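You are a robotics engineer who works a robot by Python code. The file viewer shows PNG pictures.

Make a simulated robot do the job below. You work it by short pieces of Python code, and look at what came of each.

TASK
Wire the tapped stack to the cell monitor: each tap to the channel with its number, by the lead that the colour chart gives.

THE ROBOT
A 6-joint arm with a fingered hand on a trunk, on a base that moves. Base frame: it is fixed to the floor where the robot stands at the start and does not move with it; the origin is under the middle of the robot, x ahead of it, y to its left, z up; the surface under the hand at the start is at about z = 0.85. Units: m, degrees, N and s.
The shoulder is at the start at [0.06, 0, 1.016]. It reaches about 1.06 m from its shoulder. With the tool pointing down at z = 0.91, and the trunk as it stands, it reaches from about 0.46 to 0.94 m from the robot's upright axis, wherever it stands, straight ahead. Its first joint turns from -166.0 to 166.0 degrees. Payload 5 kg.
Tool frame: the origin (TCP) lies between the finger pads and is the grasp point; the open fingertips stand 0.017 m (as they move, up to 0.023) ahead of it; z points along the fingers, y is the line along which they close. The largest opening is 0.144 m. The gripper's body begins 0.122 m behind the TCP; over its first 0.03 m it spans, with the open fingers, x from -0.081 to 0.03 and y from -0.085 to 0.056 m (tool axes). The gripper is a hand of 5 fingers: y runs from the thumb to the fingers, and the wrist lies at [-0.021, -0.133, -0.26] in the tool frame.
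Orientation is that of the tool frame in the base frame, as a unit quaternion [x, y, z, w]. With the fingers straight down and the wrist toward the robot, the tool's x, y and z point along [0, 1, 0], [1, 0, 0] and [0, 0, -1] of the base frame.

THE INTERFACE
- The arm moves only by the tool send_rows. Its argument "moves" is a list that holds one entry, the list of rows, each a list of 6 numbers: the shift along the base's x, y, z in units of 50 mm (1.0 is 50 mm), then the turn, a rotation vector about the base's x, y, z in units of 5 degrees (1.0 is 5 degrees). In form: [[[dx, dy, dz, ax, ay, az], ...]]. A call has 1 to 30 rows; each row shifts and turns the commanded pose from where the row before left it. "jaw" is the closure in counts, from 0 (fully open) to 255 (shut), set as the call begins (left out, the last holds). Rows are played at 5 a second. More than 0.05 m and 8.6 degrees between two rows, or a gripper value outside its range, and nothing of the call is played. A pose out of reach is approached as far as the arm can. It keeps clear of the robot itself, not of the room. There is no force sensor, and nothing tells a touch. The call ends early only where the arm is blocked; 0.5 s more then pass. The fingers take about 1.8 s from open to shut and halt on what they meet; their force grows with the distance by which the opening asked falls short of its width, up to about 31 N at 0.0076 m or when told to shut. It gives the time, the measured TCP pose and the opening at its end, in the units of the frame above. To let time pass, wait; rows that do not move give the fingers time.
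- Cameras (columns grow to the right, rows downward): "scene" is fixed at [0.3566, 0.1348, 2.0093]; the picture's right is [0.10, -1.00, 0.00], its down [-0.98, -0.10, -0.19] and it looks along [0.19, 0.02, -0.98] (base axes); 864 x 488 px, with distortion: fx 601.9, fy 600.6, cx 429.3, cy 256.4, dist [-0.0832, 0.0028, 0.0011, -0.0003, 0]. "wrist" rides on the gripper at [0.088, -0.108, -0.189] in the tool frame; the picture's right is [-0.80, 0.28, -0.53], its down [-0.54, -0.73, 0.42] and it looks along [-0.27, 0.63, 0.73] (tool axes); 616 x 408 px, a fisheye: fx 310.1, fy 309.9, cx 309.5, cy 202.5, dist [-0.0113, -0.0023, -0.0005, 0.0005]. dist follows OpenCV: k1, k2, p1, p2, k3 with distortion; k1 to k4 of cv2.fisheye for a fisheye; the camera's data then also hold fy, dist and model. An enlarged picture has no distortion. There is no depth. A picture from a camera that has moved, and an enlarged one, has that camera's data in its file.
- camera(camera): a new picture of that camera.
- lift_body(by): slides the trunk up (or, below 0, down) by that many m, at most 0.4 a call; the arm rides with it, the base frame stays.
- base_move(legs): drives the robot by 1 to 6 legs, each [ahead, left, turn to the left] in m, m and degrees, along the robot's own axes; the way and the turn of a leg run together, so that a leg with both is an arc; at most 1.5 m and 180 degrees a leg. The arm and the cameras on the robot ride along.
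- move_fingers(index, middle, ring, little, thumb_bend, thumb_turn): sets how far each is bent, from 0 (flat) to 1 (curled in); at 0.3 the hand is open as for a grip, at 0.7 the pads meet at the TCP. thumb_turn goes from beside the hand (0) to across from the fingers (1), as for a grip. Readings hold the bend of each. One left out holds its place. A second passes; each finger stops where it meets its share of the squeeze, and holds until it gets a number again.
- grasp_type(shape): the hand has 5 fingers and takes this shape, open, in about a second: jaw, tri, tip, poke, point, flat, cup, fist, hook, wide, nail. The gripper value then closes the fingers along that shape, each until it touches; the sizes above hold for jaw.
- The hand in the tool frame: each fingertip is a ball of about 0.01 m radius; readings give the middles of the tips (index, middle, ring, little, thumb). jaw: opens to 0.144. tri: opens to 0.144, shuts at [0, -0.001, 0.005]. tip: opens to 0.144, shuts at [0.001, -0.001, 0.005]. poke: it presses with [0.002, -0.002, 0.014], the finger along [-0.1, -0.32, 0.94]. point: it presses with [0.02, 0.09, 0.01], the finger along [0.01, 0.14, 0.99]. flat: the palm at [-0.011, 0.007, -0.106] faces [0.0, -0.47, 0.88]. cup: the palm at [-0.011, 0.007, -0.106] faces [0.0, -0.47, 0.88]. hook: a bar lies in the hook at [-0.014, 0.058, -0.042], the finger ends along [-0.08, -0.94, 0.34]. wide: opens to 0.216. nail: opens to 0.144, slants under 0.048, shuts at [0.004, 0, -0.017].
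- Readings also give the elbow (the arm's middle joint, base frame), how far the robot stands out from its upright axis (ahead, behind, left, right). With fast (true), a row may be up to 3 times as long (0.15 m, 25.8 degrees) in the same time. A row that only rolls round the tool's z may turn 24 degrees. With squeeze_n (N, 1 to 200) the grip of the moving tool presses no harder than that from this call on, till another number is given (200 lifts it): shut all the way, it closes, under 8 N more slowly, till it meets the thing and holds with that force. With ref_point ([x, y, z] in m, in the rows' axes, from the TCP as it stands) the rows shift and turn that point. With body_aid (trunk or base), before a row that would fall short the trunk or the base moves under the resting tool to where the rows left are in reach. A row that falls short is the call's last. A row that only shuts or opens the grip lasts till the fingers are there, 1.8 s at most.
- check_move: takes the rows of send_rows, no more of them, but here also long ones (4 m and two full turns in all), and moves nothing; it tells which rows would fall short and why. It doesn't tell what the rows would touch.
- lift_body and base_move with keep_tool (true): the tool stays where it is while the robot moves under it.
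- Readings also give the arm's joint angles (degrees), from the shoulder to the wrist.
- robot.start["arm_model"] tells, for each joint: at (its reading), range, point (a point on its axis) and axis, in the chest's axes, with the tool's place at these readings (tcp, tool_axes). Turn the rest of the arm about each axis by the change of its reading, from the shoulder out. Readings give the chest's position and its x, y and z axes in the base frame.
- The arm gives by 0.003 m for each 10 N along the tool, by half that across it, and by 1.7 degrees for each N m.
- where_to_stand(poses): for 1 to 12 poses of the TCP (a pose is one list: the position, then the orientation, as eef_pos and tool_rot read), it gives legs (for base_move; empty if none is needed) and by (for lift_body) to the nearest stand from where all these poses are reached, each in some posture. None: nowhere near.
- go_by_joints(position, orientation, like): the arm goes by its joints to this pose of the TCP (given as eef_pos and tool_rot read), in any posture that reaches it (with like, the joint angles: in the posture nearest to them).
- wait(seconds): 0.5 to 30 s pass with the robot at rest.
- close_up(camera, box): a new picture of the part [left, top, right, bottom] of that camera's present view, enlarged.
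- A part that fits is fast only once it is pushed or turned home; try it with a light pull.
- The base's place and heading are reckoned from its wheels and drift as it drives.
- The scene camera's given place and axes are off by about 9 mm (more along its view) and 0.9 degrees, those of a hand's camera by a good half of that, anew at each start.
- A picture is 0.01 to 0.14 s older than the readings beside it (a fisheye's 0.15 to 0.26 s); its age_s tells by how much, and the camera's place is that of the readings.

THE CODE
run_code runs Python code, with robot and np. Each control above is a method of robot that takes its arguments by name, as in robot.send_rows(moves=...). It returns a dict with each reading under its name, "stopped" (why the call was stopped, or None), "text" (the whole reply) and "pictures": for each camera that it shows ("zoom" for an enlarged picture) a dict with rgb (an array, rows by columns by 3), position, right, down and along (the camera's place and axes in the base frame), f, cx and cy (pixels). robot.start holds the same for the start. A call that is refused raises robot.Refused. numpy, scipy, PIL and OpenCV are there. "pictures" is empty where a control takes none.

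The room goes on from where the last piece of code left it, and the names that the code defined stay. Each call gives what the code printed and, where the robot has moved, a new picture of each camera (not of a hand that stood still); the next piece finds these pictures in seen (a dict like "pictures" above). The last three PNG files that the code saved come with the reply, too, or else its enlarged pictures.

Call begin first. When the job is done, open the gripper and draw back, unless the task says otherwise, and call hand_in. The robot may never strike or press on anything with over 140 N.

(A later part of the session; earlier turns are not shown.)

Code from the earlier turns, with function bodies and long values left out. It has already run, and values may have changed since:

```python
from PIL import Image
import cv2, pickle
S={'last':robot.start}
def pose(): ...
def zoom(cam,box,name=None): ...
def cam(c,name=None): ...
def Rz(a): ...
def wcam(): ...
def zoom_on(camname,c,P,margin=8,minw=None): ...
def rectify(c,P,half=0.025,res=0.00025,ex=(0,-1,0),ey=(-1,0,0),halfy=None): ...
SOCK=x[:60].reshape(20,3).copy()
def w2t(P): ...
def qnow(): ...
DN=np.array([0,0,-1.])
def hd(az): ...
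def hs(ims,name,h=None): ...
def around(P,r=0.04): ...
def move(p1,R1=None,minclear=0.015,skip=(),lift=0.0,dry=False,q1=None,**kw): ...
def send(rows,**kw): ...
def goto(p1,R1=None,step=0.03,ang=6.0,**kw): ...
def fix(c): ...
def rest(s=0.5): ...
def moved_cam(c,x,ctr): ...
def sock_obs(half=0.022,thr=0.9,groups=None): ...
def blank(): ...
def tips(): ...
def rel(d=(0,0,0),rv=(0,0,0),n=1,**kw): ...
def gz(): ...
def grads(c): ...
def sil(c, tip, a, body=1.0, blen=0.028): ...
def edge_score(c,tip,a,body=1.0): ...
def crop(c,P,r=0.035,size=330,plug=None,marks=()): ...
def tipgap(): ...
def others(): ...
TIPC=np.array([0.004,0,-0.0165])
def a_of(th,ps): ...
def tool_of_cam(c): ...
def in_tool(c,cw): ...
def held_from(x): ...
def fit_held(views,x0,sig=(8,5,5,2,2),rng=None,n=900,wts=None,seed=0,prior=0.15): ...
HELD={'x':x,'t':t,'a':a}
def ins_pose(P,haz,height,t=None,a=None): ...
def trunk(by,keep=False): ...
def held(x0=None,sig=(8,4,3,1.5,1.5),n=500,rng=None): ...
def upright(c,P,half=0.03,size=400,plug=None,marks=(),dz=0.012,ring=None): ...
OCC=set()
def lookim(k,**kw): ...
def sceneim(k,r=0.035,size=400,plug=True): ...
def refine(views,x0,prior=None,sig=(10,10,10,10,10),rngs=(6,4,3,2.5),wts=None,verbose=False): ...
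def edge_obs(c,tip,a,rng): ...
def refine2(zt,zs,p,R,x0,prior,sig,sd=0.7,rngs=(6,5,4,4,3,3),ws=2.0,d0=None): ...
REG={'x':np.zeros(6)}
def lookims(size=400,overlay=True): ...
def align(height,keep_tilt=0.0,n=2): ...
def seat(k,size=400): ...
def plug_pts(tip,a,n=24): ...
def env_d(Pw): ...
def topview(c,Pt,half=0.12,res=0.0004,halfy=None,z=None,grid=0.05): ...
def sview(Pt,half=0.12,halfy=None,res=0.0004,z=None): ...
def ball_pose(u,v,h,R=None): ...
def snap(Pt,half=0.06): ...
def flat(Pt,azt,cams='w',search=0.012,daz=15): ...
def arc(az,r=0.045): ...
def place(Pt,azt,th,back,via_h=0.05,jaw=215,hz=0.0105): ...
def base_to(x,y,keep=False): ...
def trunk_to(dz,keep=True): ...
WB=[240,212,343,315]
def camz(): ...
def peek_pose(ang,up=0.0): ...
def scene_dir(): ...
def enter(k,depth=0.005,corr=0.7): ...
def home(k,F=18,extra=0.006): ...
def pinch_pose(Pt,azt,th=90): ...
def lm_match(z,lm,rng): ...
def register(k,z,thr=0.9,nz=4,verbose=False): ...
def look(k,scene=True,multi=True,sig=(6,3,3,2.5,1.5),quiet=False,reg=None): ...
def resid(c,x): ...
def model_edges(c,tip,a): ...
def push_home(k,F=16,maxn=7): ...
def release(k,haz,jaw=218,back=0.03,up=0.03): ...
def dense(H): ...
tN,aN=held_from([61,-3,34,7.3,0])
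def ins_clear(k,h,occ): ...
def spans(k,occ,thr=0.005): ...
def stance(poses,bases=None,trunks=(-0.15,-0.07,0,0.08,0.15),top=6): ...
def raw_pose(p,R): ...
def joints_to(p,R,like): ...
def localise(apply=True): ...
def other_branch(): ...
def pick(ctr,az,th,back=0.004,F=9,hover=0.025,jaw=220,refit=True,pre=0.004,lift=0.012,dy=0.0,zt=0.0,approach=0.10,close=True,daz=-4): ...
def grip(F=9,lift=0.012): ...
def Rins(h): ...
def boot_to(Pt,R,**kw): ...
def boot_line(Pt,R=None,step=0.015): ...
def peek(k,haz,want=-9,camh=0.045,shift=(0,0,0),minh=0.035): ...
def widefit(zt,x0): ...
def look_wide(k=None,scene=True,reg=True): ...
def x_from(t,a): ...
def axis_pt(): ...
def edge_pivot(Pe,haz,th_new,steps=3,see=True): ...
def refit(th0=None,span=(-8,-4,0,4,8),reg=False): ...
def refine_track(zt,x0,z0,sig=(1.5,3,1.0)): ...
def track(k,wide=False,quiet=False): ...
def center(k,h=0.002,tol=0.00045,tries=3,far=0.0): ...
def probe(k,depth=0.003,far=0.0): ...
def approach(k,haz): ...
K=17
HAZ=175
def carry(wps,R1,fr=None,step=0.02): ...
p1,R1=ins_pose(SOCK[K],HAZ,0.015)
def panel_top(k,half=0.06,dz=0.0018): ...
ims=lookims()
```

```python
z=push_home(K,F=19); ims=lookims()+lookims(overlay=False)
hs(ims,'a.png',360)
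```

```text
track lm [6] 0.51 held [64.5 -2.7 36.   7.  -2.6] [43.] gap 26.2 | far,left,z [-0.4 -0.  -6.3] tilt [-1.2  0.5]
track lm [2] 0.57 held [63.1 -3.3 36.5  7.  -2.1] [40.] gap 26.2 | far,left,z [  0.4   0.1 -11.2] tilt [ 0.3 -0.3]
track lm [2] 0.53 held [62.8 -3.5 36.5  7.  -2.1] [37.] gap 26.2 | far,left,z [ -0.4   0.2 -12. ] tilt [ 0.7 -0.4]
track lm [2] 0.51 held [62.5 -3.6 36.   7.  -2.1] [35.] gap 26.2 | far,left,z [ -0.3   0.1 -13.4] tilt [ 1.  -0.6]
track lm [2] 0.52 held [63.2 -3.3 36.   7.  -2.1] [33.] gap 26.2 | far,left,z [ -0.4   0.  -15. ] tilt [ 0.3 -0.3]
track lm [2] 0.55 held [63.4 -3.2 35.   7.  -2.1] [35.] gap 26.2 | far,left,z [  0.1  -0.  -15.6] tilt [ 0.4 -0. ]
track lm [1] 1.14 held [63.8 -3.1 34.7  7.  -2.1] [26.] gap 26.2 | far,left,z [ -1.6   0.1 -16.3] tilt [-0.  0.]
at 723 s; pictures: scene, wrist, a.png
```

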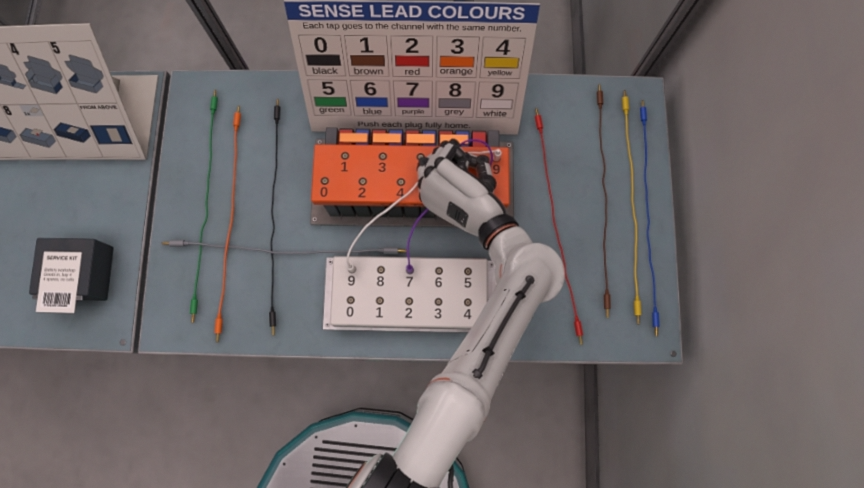

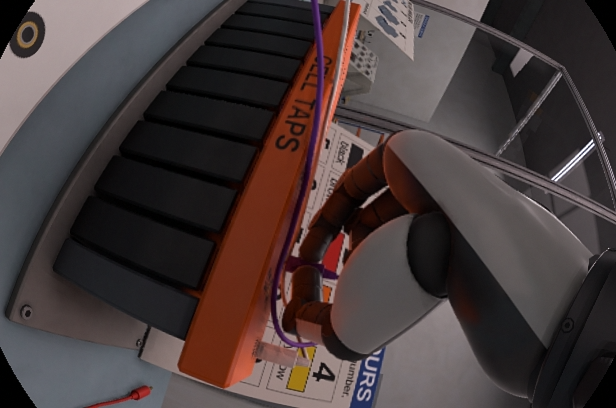

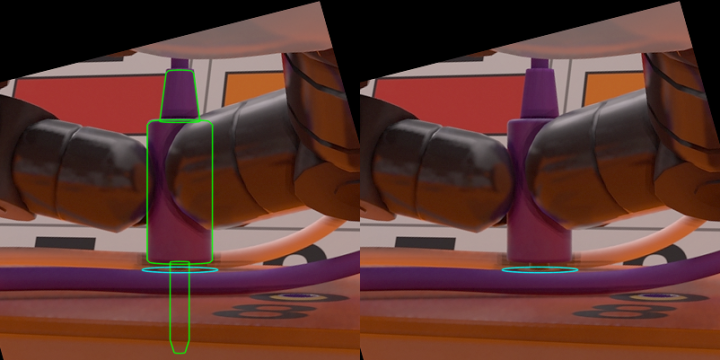

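```python
def foot(k,half=0.018,size=600,gam=0.55):
    c=fix(wcam()); z=fix(zoom_on('wrist',c,around(SOCK[k],0.005),3,103)); zc=moved_cam(z,REG['x'],SOCK[k])
    C=SOCK[k]+[0,0,0.003]; v=C-zc['position']; v/=np.linalg.norm(v); ex=np.cross(v,[0,0,1.]); ex/=np.linalg.norm(ex)
    im=rectify(zc,C,half,2*half/size,ex,np.cross(v,ex),halfy=half/2)[0].astype(float); im=im/np.percentile(im,99)
    return (255*np.clip(im,0,1)**gam).astype(np.uint8)
Image.fromarray(foot(K,0.025,1000,0.8)).save('a.png')
```

```text
at 723 s; pictures: a.png
```

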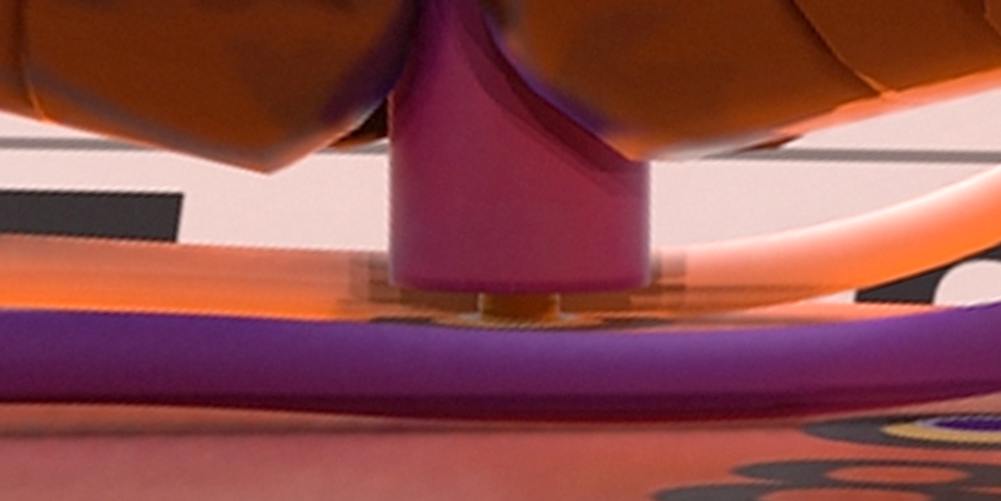

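```python
def pinch_at(k):
    z=fix(zoom('wrist',WB)); zc,js,xr=register(k,z); p,R=tool_of_cam(zc); e=p+R@np.array([0.004,0,-0.0172])-SOCK[k]; h=hd(HAZ); y=np.cross(DN,h)
    print('pinch h,y,z mm',np.round([e@h*1000,e@y*1000,e[2]*1000],1),'lm',js[:1],'gap',tipgap()); return e,zc
pinch_at(K)
rel([0,0,0.009],n=3); rest(); e,_=pinch_at(K)
rel(jaw=220,squeeze_n=9); rest(); e,_=pinch_at(K)
rel([0,0,0.0145-e[2]],n=2); rest(); pinch_at(K); ims=[foot(K,0.03,700,0.8)]
rel(-hd(HAZ)*0.011,n=4); rest(); pinch_at(K); ims.append(foot(K,0.03,700,0.8))
hs(ims,'a.png')
```

```text
pinch h,y,z mm [ 8.4  1.4 18.4] lm [1] gap 26.2
pinch h,y,z mm [ 8.   2.1 19.6] lm [2] gap 25.0
pinch h,y,z mm [ 7.8  3.2 17.9] lm [1] gap 42.5
pinch h,y,z mm [ 7.5  2.7 15.3] lm [1] gap 42.5
pinch h,y,z mm [-3.1  2.9 15.3] lm [1] gap 41.5
at 729 s; pictures: scene, wrist, a.png
```

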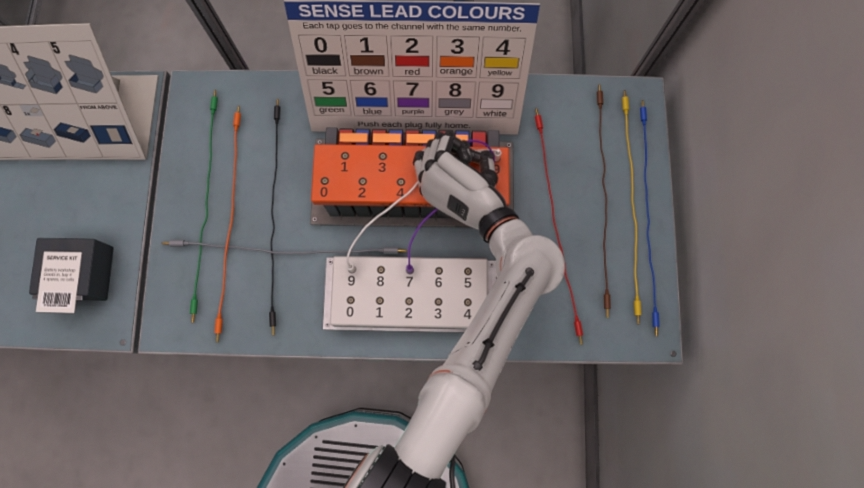

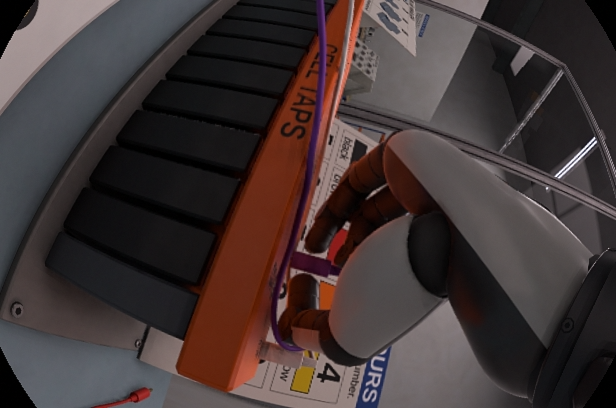

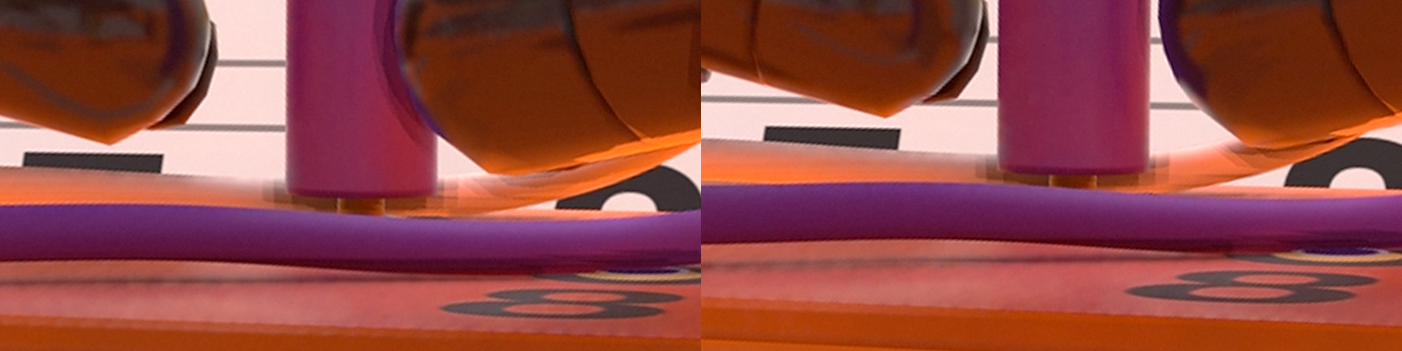

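```python
import inspect
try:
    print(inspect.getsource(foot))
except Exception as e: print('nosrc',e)
print(K,HAZ,OCC)
print(pose())
print(pinch_at(17))
print(HELD)
o=foot(17)
print(type(o))
```

```text
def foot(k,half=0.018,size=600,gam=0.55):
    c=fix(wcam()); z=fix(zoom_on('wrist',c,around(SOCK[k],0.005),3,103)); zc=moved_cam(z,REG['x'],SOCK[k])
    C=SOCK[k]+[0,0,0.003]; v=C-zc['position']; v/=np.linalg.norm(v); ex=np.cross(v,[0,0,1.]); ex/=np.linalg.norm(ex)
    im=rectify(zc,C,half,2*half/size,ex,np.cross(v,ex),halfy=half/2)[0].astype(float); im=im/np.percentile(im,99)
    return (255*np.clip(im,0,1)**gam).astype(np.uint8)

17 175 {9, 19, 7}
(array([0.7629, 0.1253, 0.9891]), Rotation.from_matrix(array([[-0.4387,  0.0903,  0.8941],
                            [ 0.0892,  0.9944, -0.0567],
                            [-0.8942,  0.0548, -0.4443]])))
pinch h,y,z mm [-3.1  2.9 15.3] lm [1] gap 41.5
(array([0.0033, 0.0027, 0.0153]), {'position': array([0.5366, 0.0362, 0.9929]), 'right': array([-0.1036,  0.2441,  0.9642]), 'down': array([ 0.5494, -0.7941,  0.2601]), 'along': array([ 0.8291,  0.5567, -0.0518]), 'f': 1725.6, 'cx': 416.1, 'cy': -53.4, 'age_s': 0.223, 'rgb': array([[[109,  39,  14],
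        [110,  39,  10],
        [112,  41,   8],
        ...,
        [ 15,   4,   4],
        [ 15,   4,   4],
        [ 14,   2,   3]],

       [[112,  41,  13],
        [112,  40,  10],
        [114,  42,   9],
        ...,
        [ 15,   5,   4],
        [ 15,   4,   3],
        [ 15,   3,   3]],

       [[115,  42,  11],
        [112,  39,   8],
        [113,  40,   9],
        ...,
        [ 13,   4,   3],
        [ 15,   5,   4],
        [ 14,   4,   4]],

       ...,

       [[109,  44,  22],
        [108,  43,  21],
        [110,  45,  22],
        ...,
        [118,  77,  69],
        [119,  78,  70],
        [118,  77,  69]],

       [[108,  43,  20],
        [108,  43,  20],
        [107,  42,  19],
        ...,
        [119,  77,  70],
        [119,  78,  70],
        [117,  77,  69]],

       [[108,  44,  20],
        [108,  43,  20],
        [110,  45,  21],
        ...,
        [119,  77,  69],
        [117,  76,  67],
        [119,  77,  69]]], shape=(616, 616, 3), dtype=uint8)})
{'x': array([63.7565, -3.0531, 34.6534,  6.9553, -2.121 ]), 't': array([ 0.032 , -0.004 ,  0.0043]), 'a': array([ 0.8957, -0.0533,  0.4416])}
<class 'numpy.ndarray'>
at 729 s; pictures: 1375_zoom.png, 1376_zoom.png, 1378_zoom.png
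```

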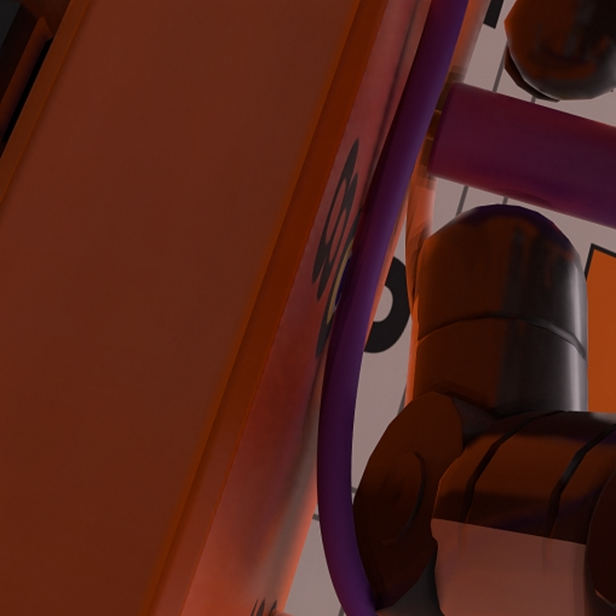

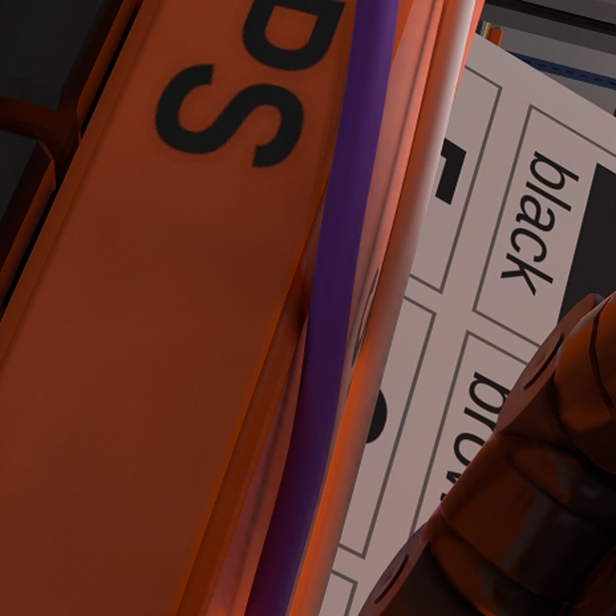

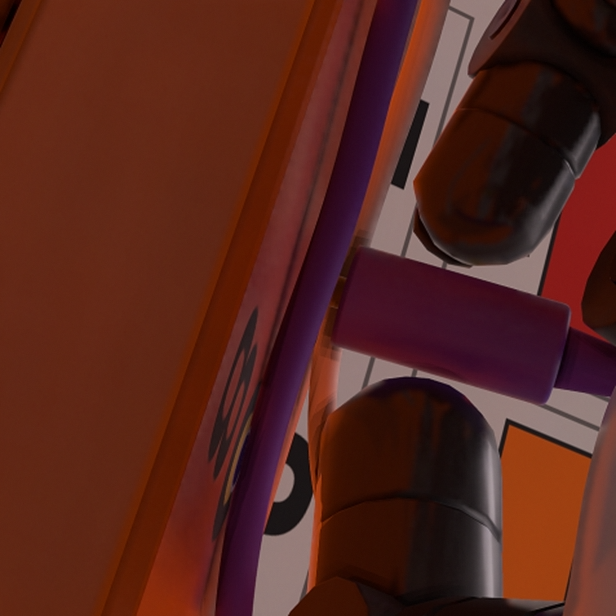

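```python
blank()
```

```text
at 729 s; pictures: z.png
```

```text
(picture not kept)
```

```python
blank()
```

```text
at 729 s; pictures: z.png
```

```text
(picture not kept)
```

```python
print(tN,aN,REG)
blank()
```

```text
[ 0.0302 -0.0018  0.0056] [ 0.8734 -0.0523  0.4841] {'x': array([ 0.0001, -0.0027, -0.0001, -0.0009,  0.0007, -0.002 ]), 'sd': array([1.29, 0.47, 0.21]), 'rms': 0.01}
at 729 s; pictures: z.png
```

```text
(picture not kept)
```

```python
a=foot(17); b=sview((0.75,0.07),0.06,0.06,0.0002,z=0.98)
c=cam('wrist')['rgb']
hs([a],'a.png'); hs([b,c],'b.png',500)
print(S['last']['fingertips'], TIPC)
```

```text
[[0.004, 0.0206, -0.0147], [-0.0121, -0.0065, -0.0669], [-0.0356, -0.0099, -0.078], [-0.0525, -0.0113, -0.0878], [0.0037, -0.0208, -0.0181]] [ 0.004   0.     -0.0165]
at 729 s; pictures: a.png, b.png
```

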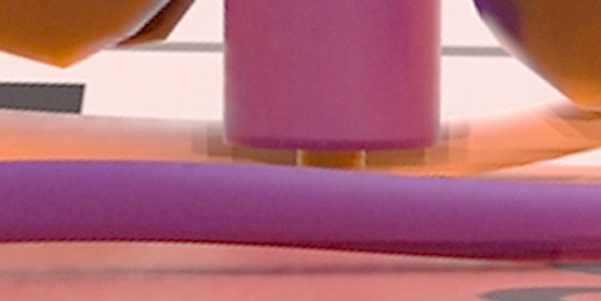

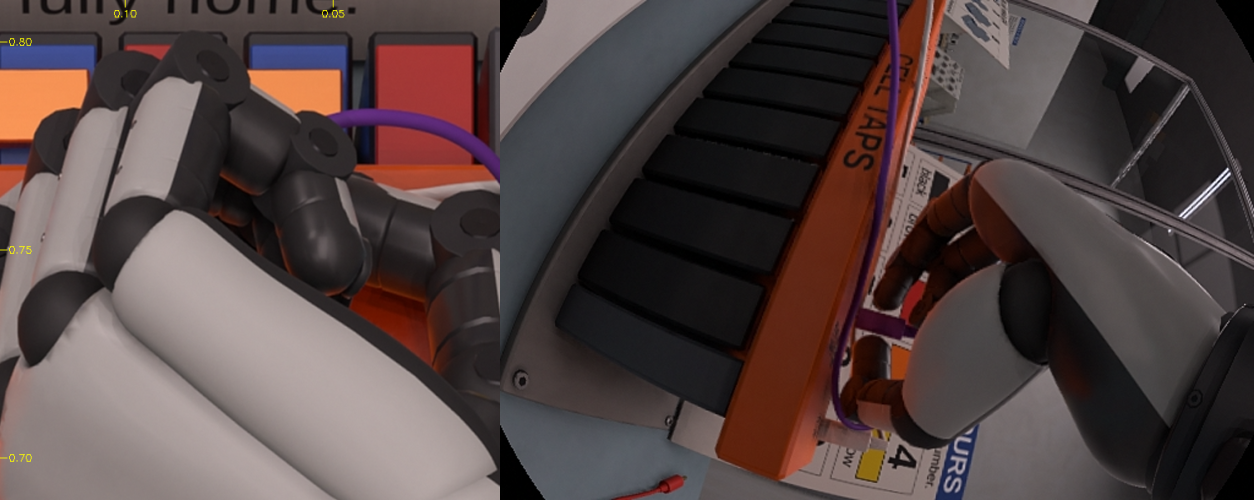

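```python
h=hd(HAZ)
rel([0,0,-0.0025]); rest(); a0=foot(17)
rel(-h*0.004,n=2); rest(); a1=foot(17)
rel(-h*0.004,n=2); rest(); a2=foot(17)
e,zc=pinch_at(17)
Image.fromarray(np.vstack([a0,a1,a2])).save('a.png')
```

```text
pinch h,y,z mm [-8.   4.9 13.8] lm [1] gap 42.6
at 733 s; pictures: scene, wrist, a.png
```

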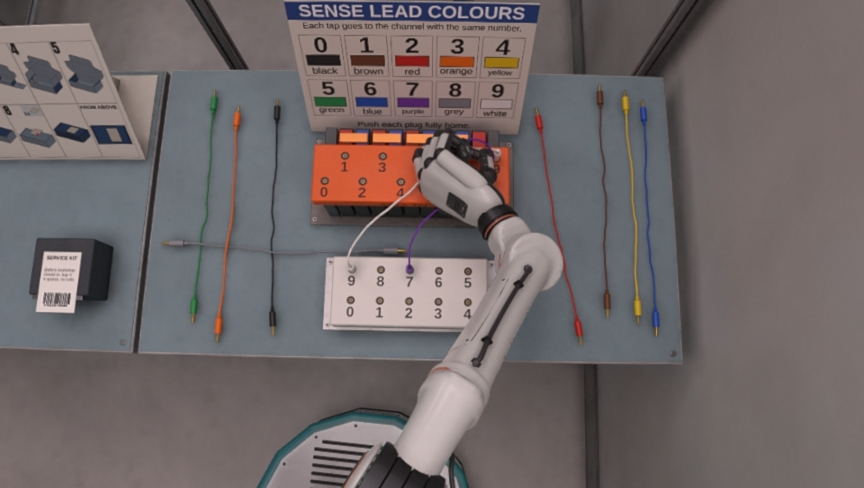

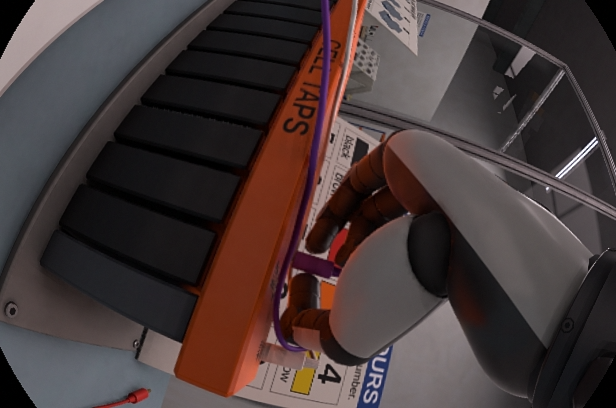

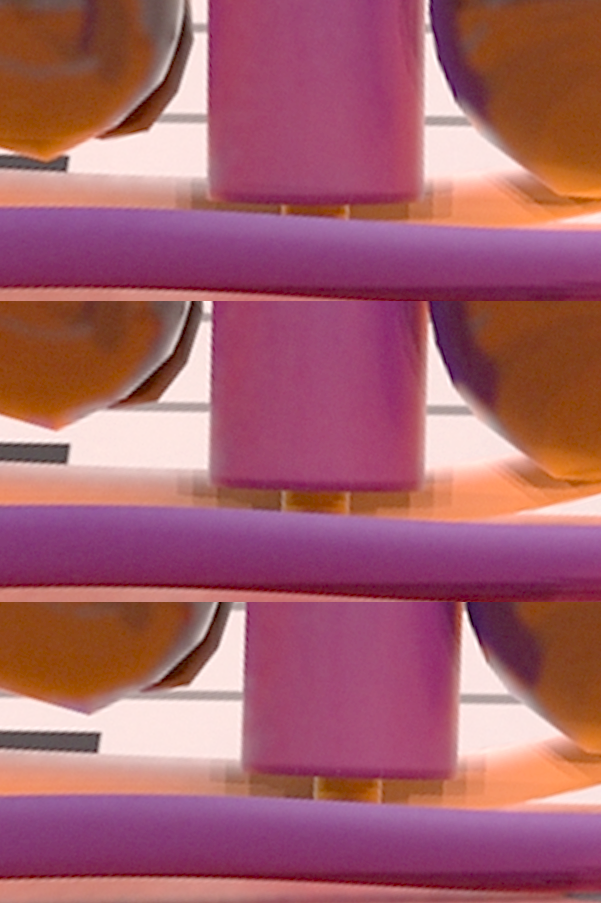

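```python
h=hd(HAZ); y=np.cross(DN,h)
rel(h*0.008-y*0.003+[0,0,0.002],n=3); rest()
rel(h*0.012+[0,0,0.004],n=3); rest(); a0=foot(17,half=0.04)
rel(h*0.012+[0,0,0.006],n=3); rest(); a1=foot(17,half=0.04)
Image.fromarray(np.vstack([a0,a1])).save('a.png')
```

```text
at 737 s; pictures: scene, wrist, a.png
```

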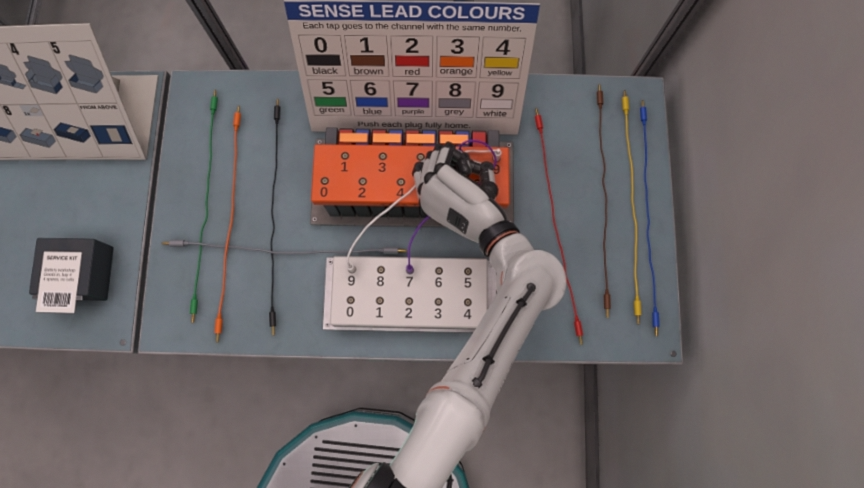

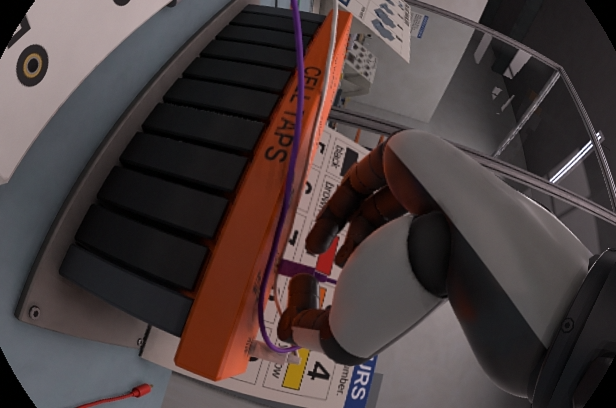

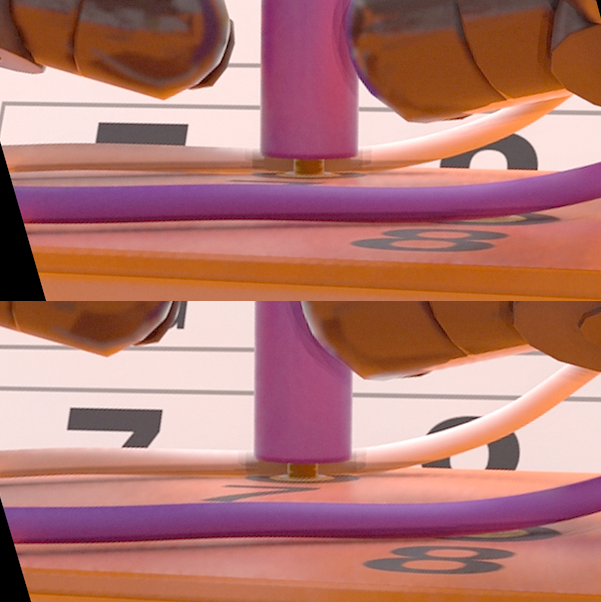

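```python
rel(h*0.02+[0,0,0.012],n=3); rest(); c1=cam('wrist')['rgb']
rel(h*0.02+[0,0,0.02],n=3); rest(); c2=cam('wrist')['rgb']
b=sview((0.74,0.07),0.10,0.08,0.0003,z=0.98)
hs([c1,c2,b],'a.png',450)
```

```text
at 740 s; pictures: scene, wrist, a.png
```

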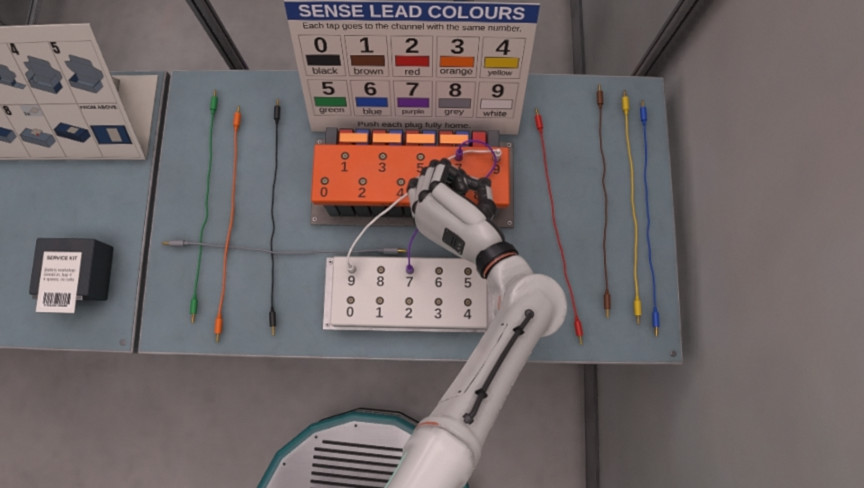

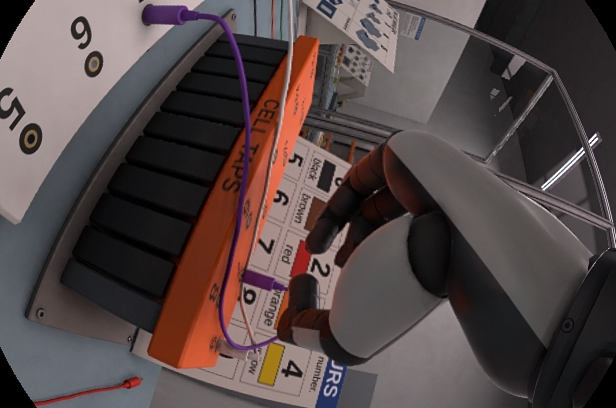

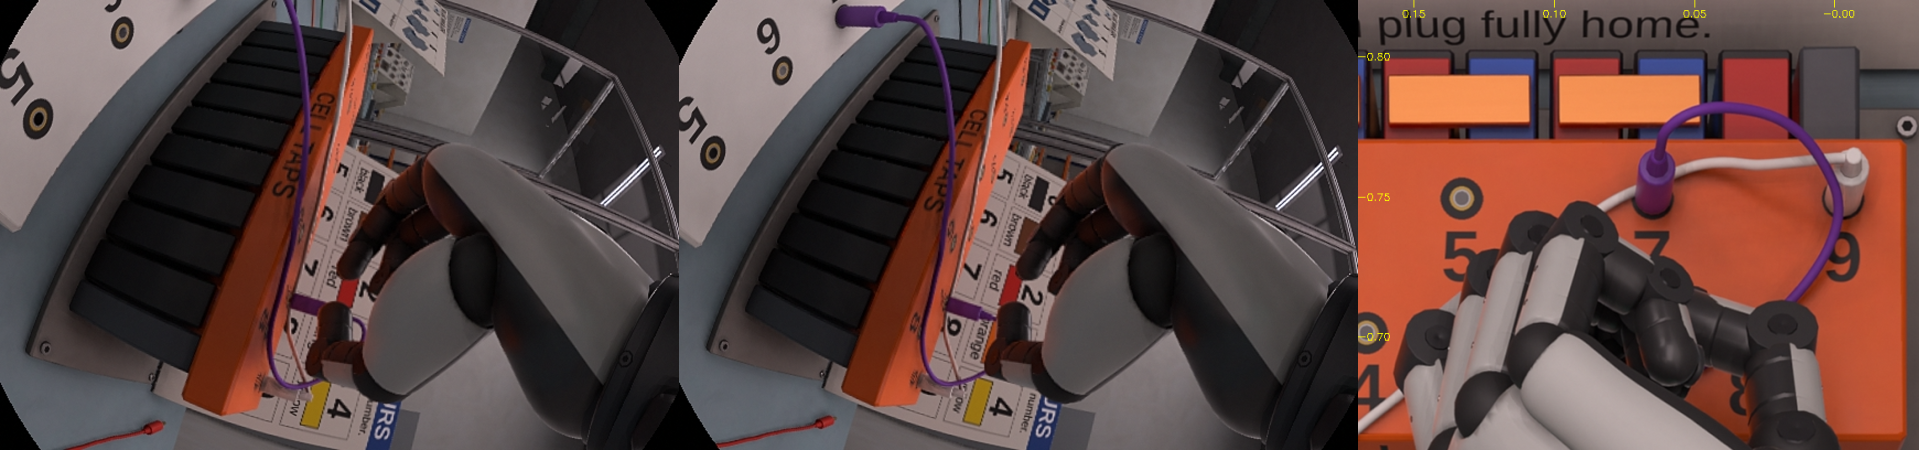

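```python
rel(h*0.03+[0,0,0.06],n=3); rest()
p,R=pose(); print(p)
move(p+[-0.10,-0.08,0.03],R); rest()
b=sview((0.68,0.14),0.20,0.15,0.0004,z=0.98)
c=fix(wcam()); z=zoom_on('wrist',c,np.array([SOCK[14],SOCK[19]+[0,0,0.05],SOCK[15],SOCK[18]]),20)
hs([b,z['rgb']],'a.png',750)
```

```text
[0.6705 0.13   1.0926]
at 744 s; pictures: scene, wrist, a.png
```

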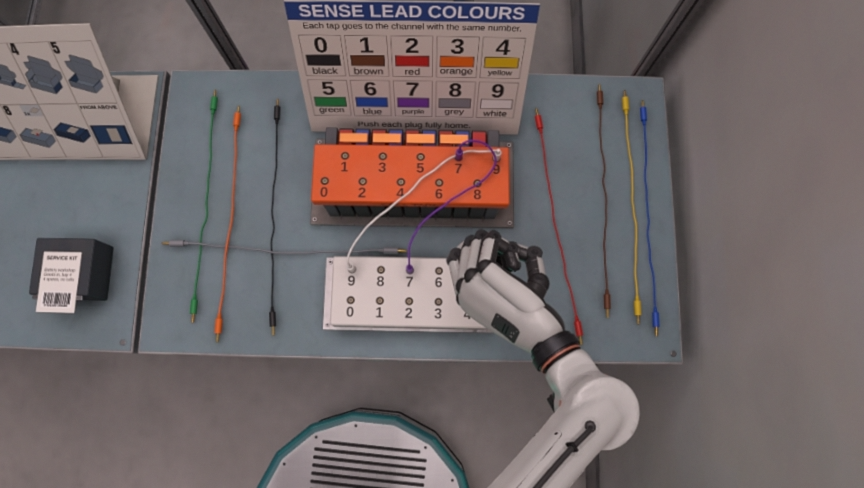

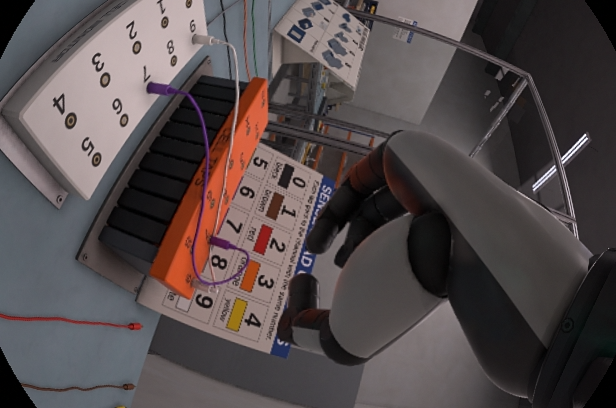

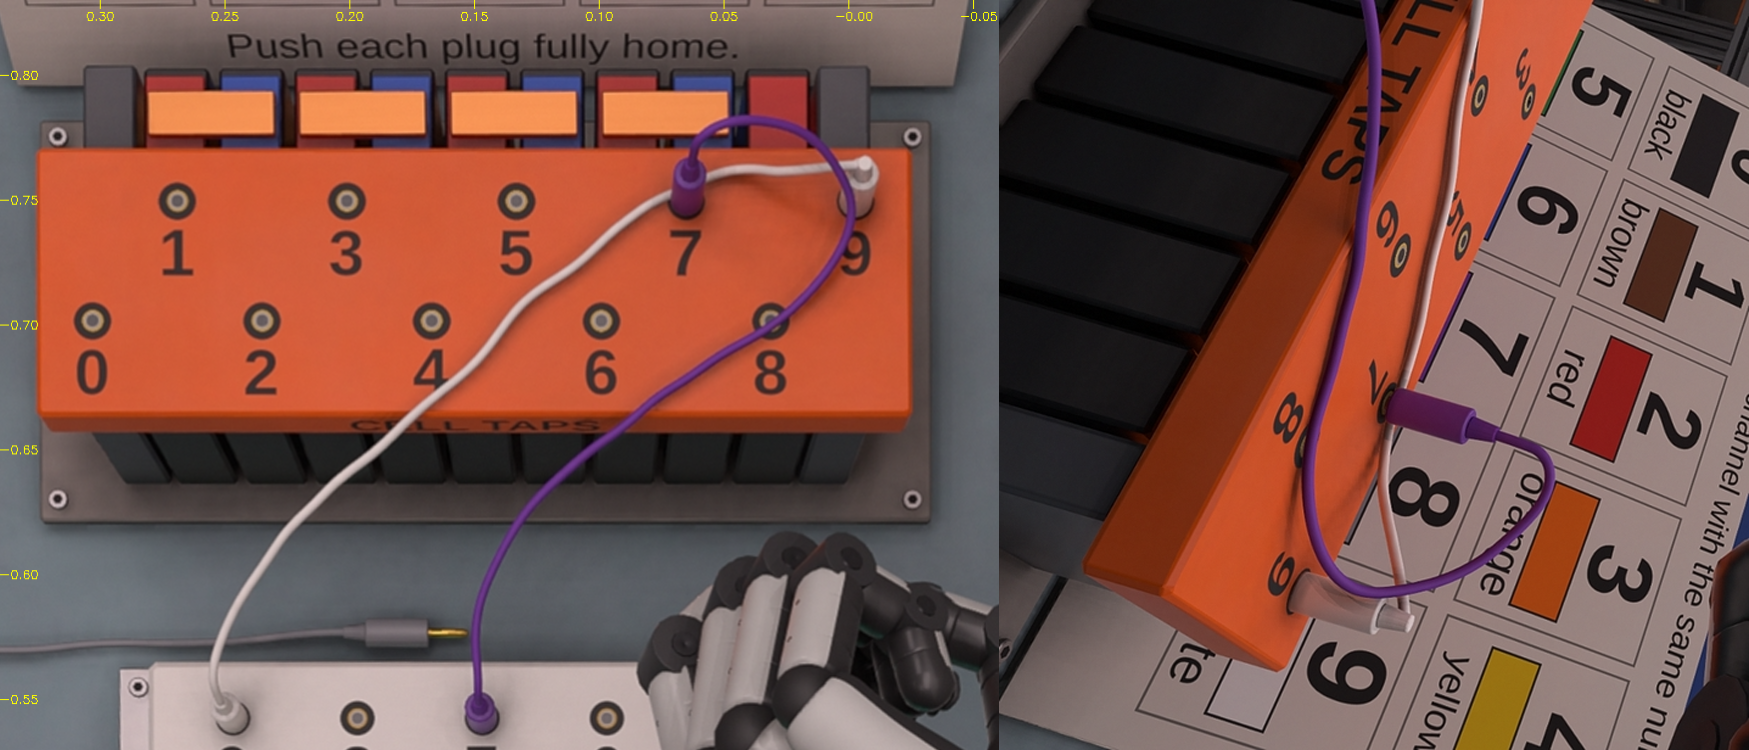

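```python
localise()
HELD['x']=np.array([62,-3,33.5,7.0,-0.5]); HELD['t'],HELD['a']=held_from(HELD['x'])
pg,Rg=ins_pose(SOCK[17],HAZ,-0.0153)
print(pg)
move(pg+h*0.06+[0,0,0.04],Rg); 
goto(pg+h*0.03+[0,0,0.012],Rg,step=0.012); rest()
e,zc=pinch_at(17); print(REG)
a0=foot(17,half=0.04)
goto(pg+h*0.012+[0,0,0.003],Rg,step=0.008); rest()
e,zc=pinch_at(17); print(REG)
a1=foot(17,half=0.04)
Image.fromarray(np.vstack([a0,a1])).save('a.png')
```

```text
localise n 13 shift mm [-0.9 -0.5 -0.2] deg [-0.02 -0.11  0.03] rms 0.45
[0.753  0.1232 0.9917]
pinch h,y,z mm [34.5  0.9 30.9] lm [10] gap 41.9
{'x': array([ 0.002 , -0.0001, -0.0001,  0.0006, -0.0013, -0.0002]), 'sd': array([0.22, 0.13, 0.07]), 'rms': 0.78}
pinch h,y,z mm [20.3  0.8 21.2] lm [2] gap 41.9
{'x': array([ 0.002 , -0.0001, -0.0001,  0.0006, -0.0013, -0.0002]), 'sd': array([0.54, 0.06, 0.2 ]), 'rms': 0.13}
at 749 s; pictures: scene, wrist, a.png
```

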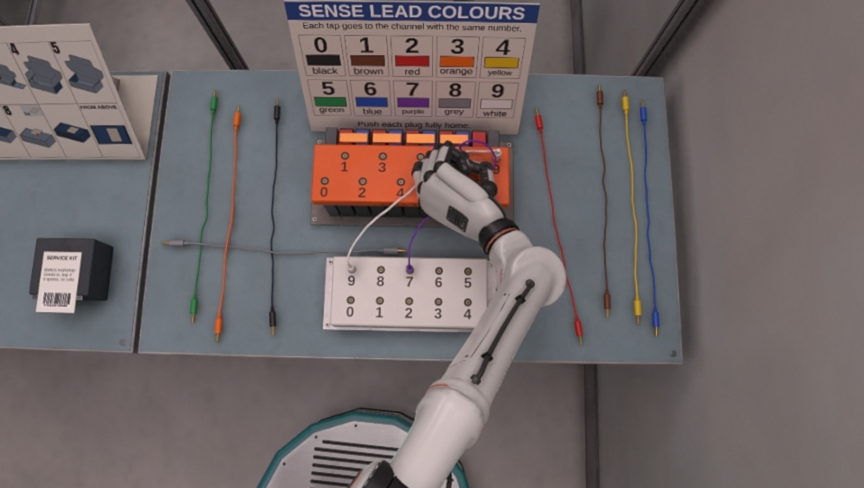

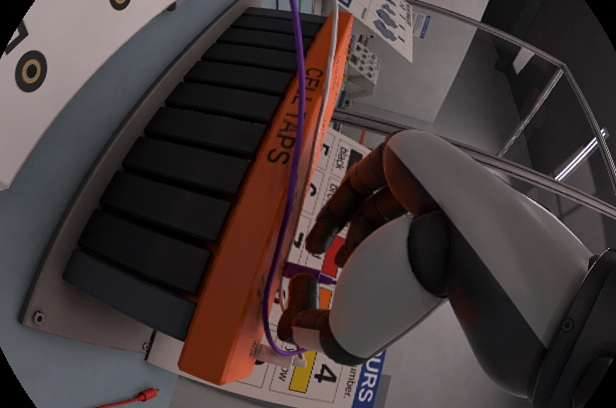

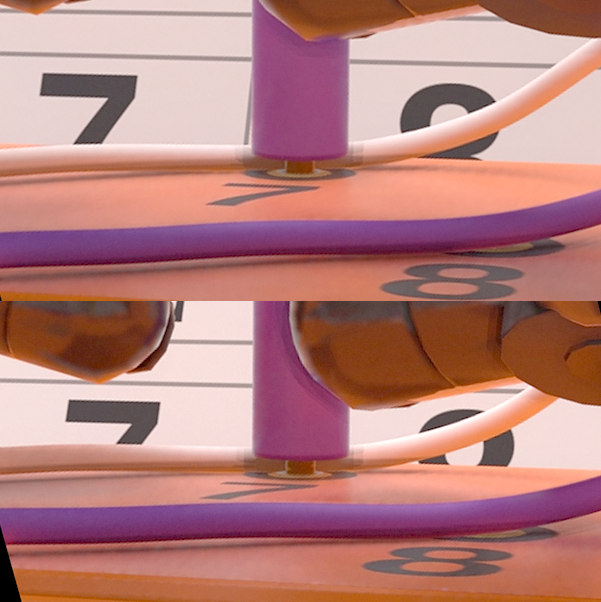

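```python
rel(-h*0.0135+[0,0,-0.0025],n=3); rest(); e,zc=pinch_at(17); a0=foot(17)
rel(jaw=255,squeeze_n=9); rest(0.8); print(tipgap()); rel(squeeze_n=22); rest(); print(tipgap())
e,zc=pinch_at(17); a1=foot(17)
rel([0,0,-0.002]); rest(); e,zc=pinch_at(17); a2=foot(17)
Image.fromarray(np.vstack([a0,a1,a2])).save('a.png'); print(qnow())
```

```text
pinch h,y,z mm [ 5.7  1.6 18.7] lm [1] gap 41.9
26.9
27.5
pinch h,y,z mm [ 5.9  1.2 18.4] lm [1] gap 27.5
pinch h,y,z mm [ 5.9  1.1 18.2] lm [1] gap 25.8
[ 27.4  39.9   0.   87.  -73.1 -67.3   6.8]
at 755 s; pictures: scene, wrist, a.png
```

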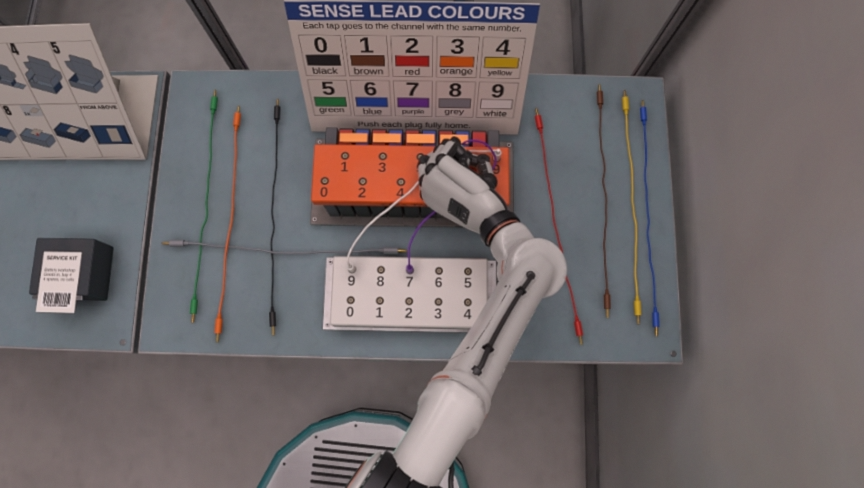

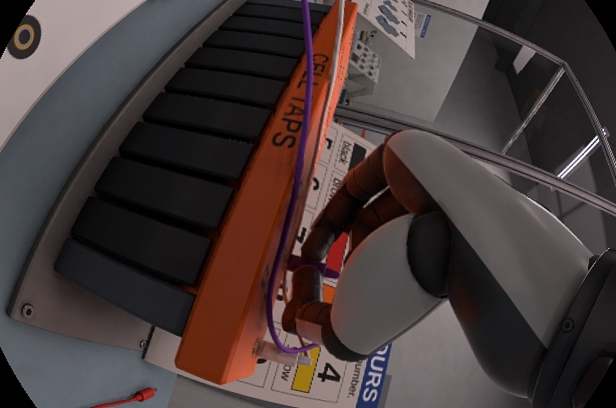

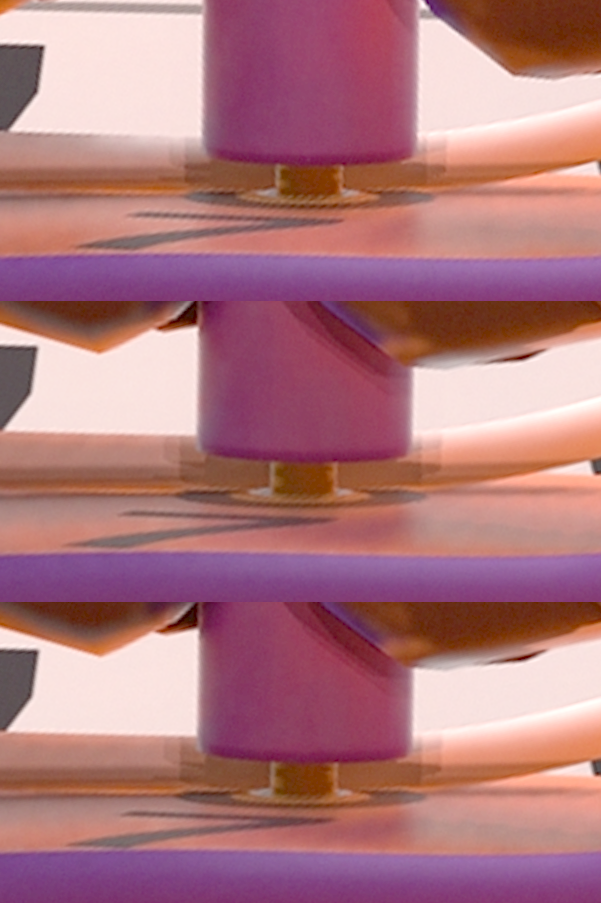

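```python
print([(hh,round(ins_clear(17,hh,{9,19,7})*1000,1)) for hh in range(155,205,5)])
def twist(k,deg,n=None,dz=0.0):
    n=n or int(np.ceil(abs(deg)/2.5)); p,R=pose(); c=p+R.apply(HELD['t']); r=p-c; rows=[]
    for i in range(n):
        r2=Rz(deg/n).apply(r); rows.append(list(map(float,np.r_[(r2-r+[0,0,dz/n])/0.05,0,0,deg/n/5]))); r=r2
    send(rows); rest()
ims=[]
twist(17,-10); print(tipgap()); ims.append(foot(17))
twist(17,14); print(tipgap()); ims.append(foot(17))
twist(17,-4); print(tipgap()); ims.append(foot(17))
Image.fromarray(np.vstack(ims)).save('a.png')
```

```text
[(155, np.float64(30.7)), (160, np.float64(26.4)), (165, np.float64(22.0)), (170, np.float64(17.6)), (175, np.float64(13.4)), (180, np.float64(9.4)), (185, np.float64(5.7)), (190, np.float64(2.6)), (195, np.float64(0.3)), (200, np.float64(-2.0))]
25.3
26.0
25.7
at 760 s; pictures: scene, wrist, a.png
```

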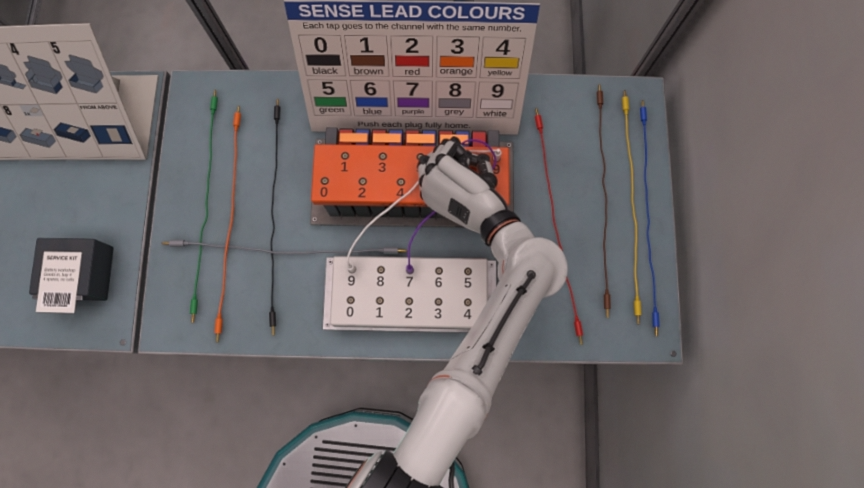

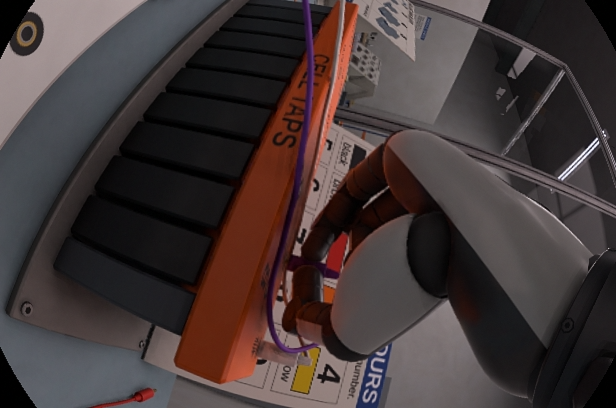

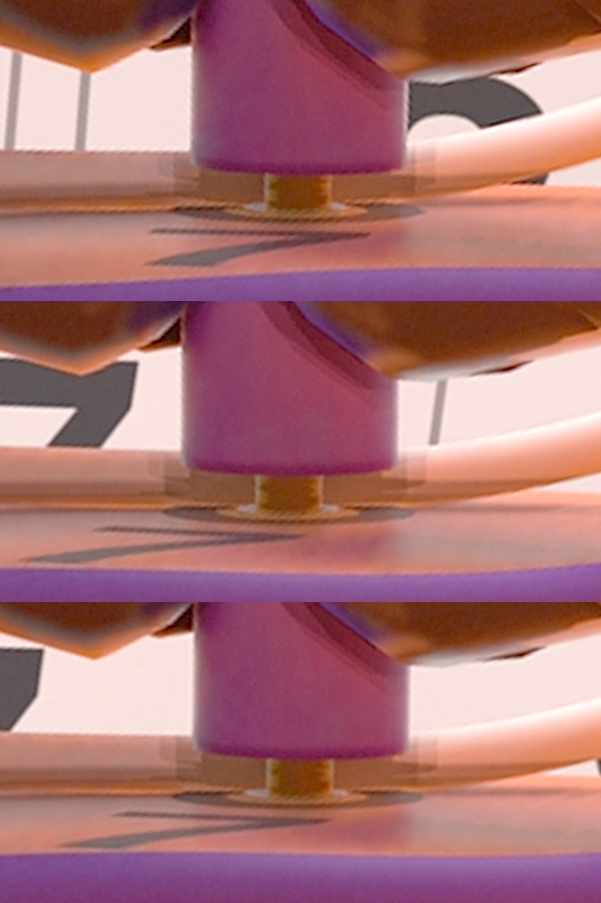

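```python
rel([0,0,0.002]); rel(squeeze_n=19); rest()
REG['x']=np.array([0.002,0,0,0,0,0.])
HELD['x']=np.array([62,-3,33.2,6.5,-1.]); HELD['t'],HELD['a']=held_from(HELD['x'])
track(17,True); i0=lookims(400)
rel([0,0,0.004],n=2); rest(); track(17,True); i1=lookims(400); a1=foot(17)
hs(i0+i1+[a1],'a.png',400)
```

```text
track lm [2] 0.53 held [63.1 -2.5 33.6  6.5 -1.9] [42.] gap 25.7 | far,left,z [ -0.4   0.3 -15.2] tilt [-1.   0.5]
track lm [3] 0.1 held [64.  -2.1 33.1  6.5 -1.6] [17.] gap 25.8 | far,left,z [  0.2   0.2 -12.7] tilt [-1.8  0.9]
at 763 s; pictures: scene, wrist, a.png
```

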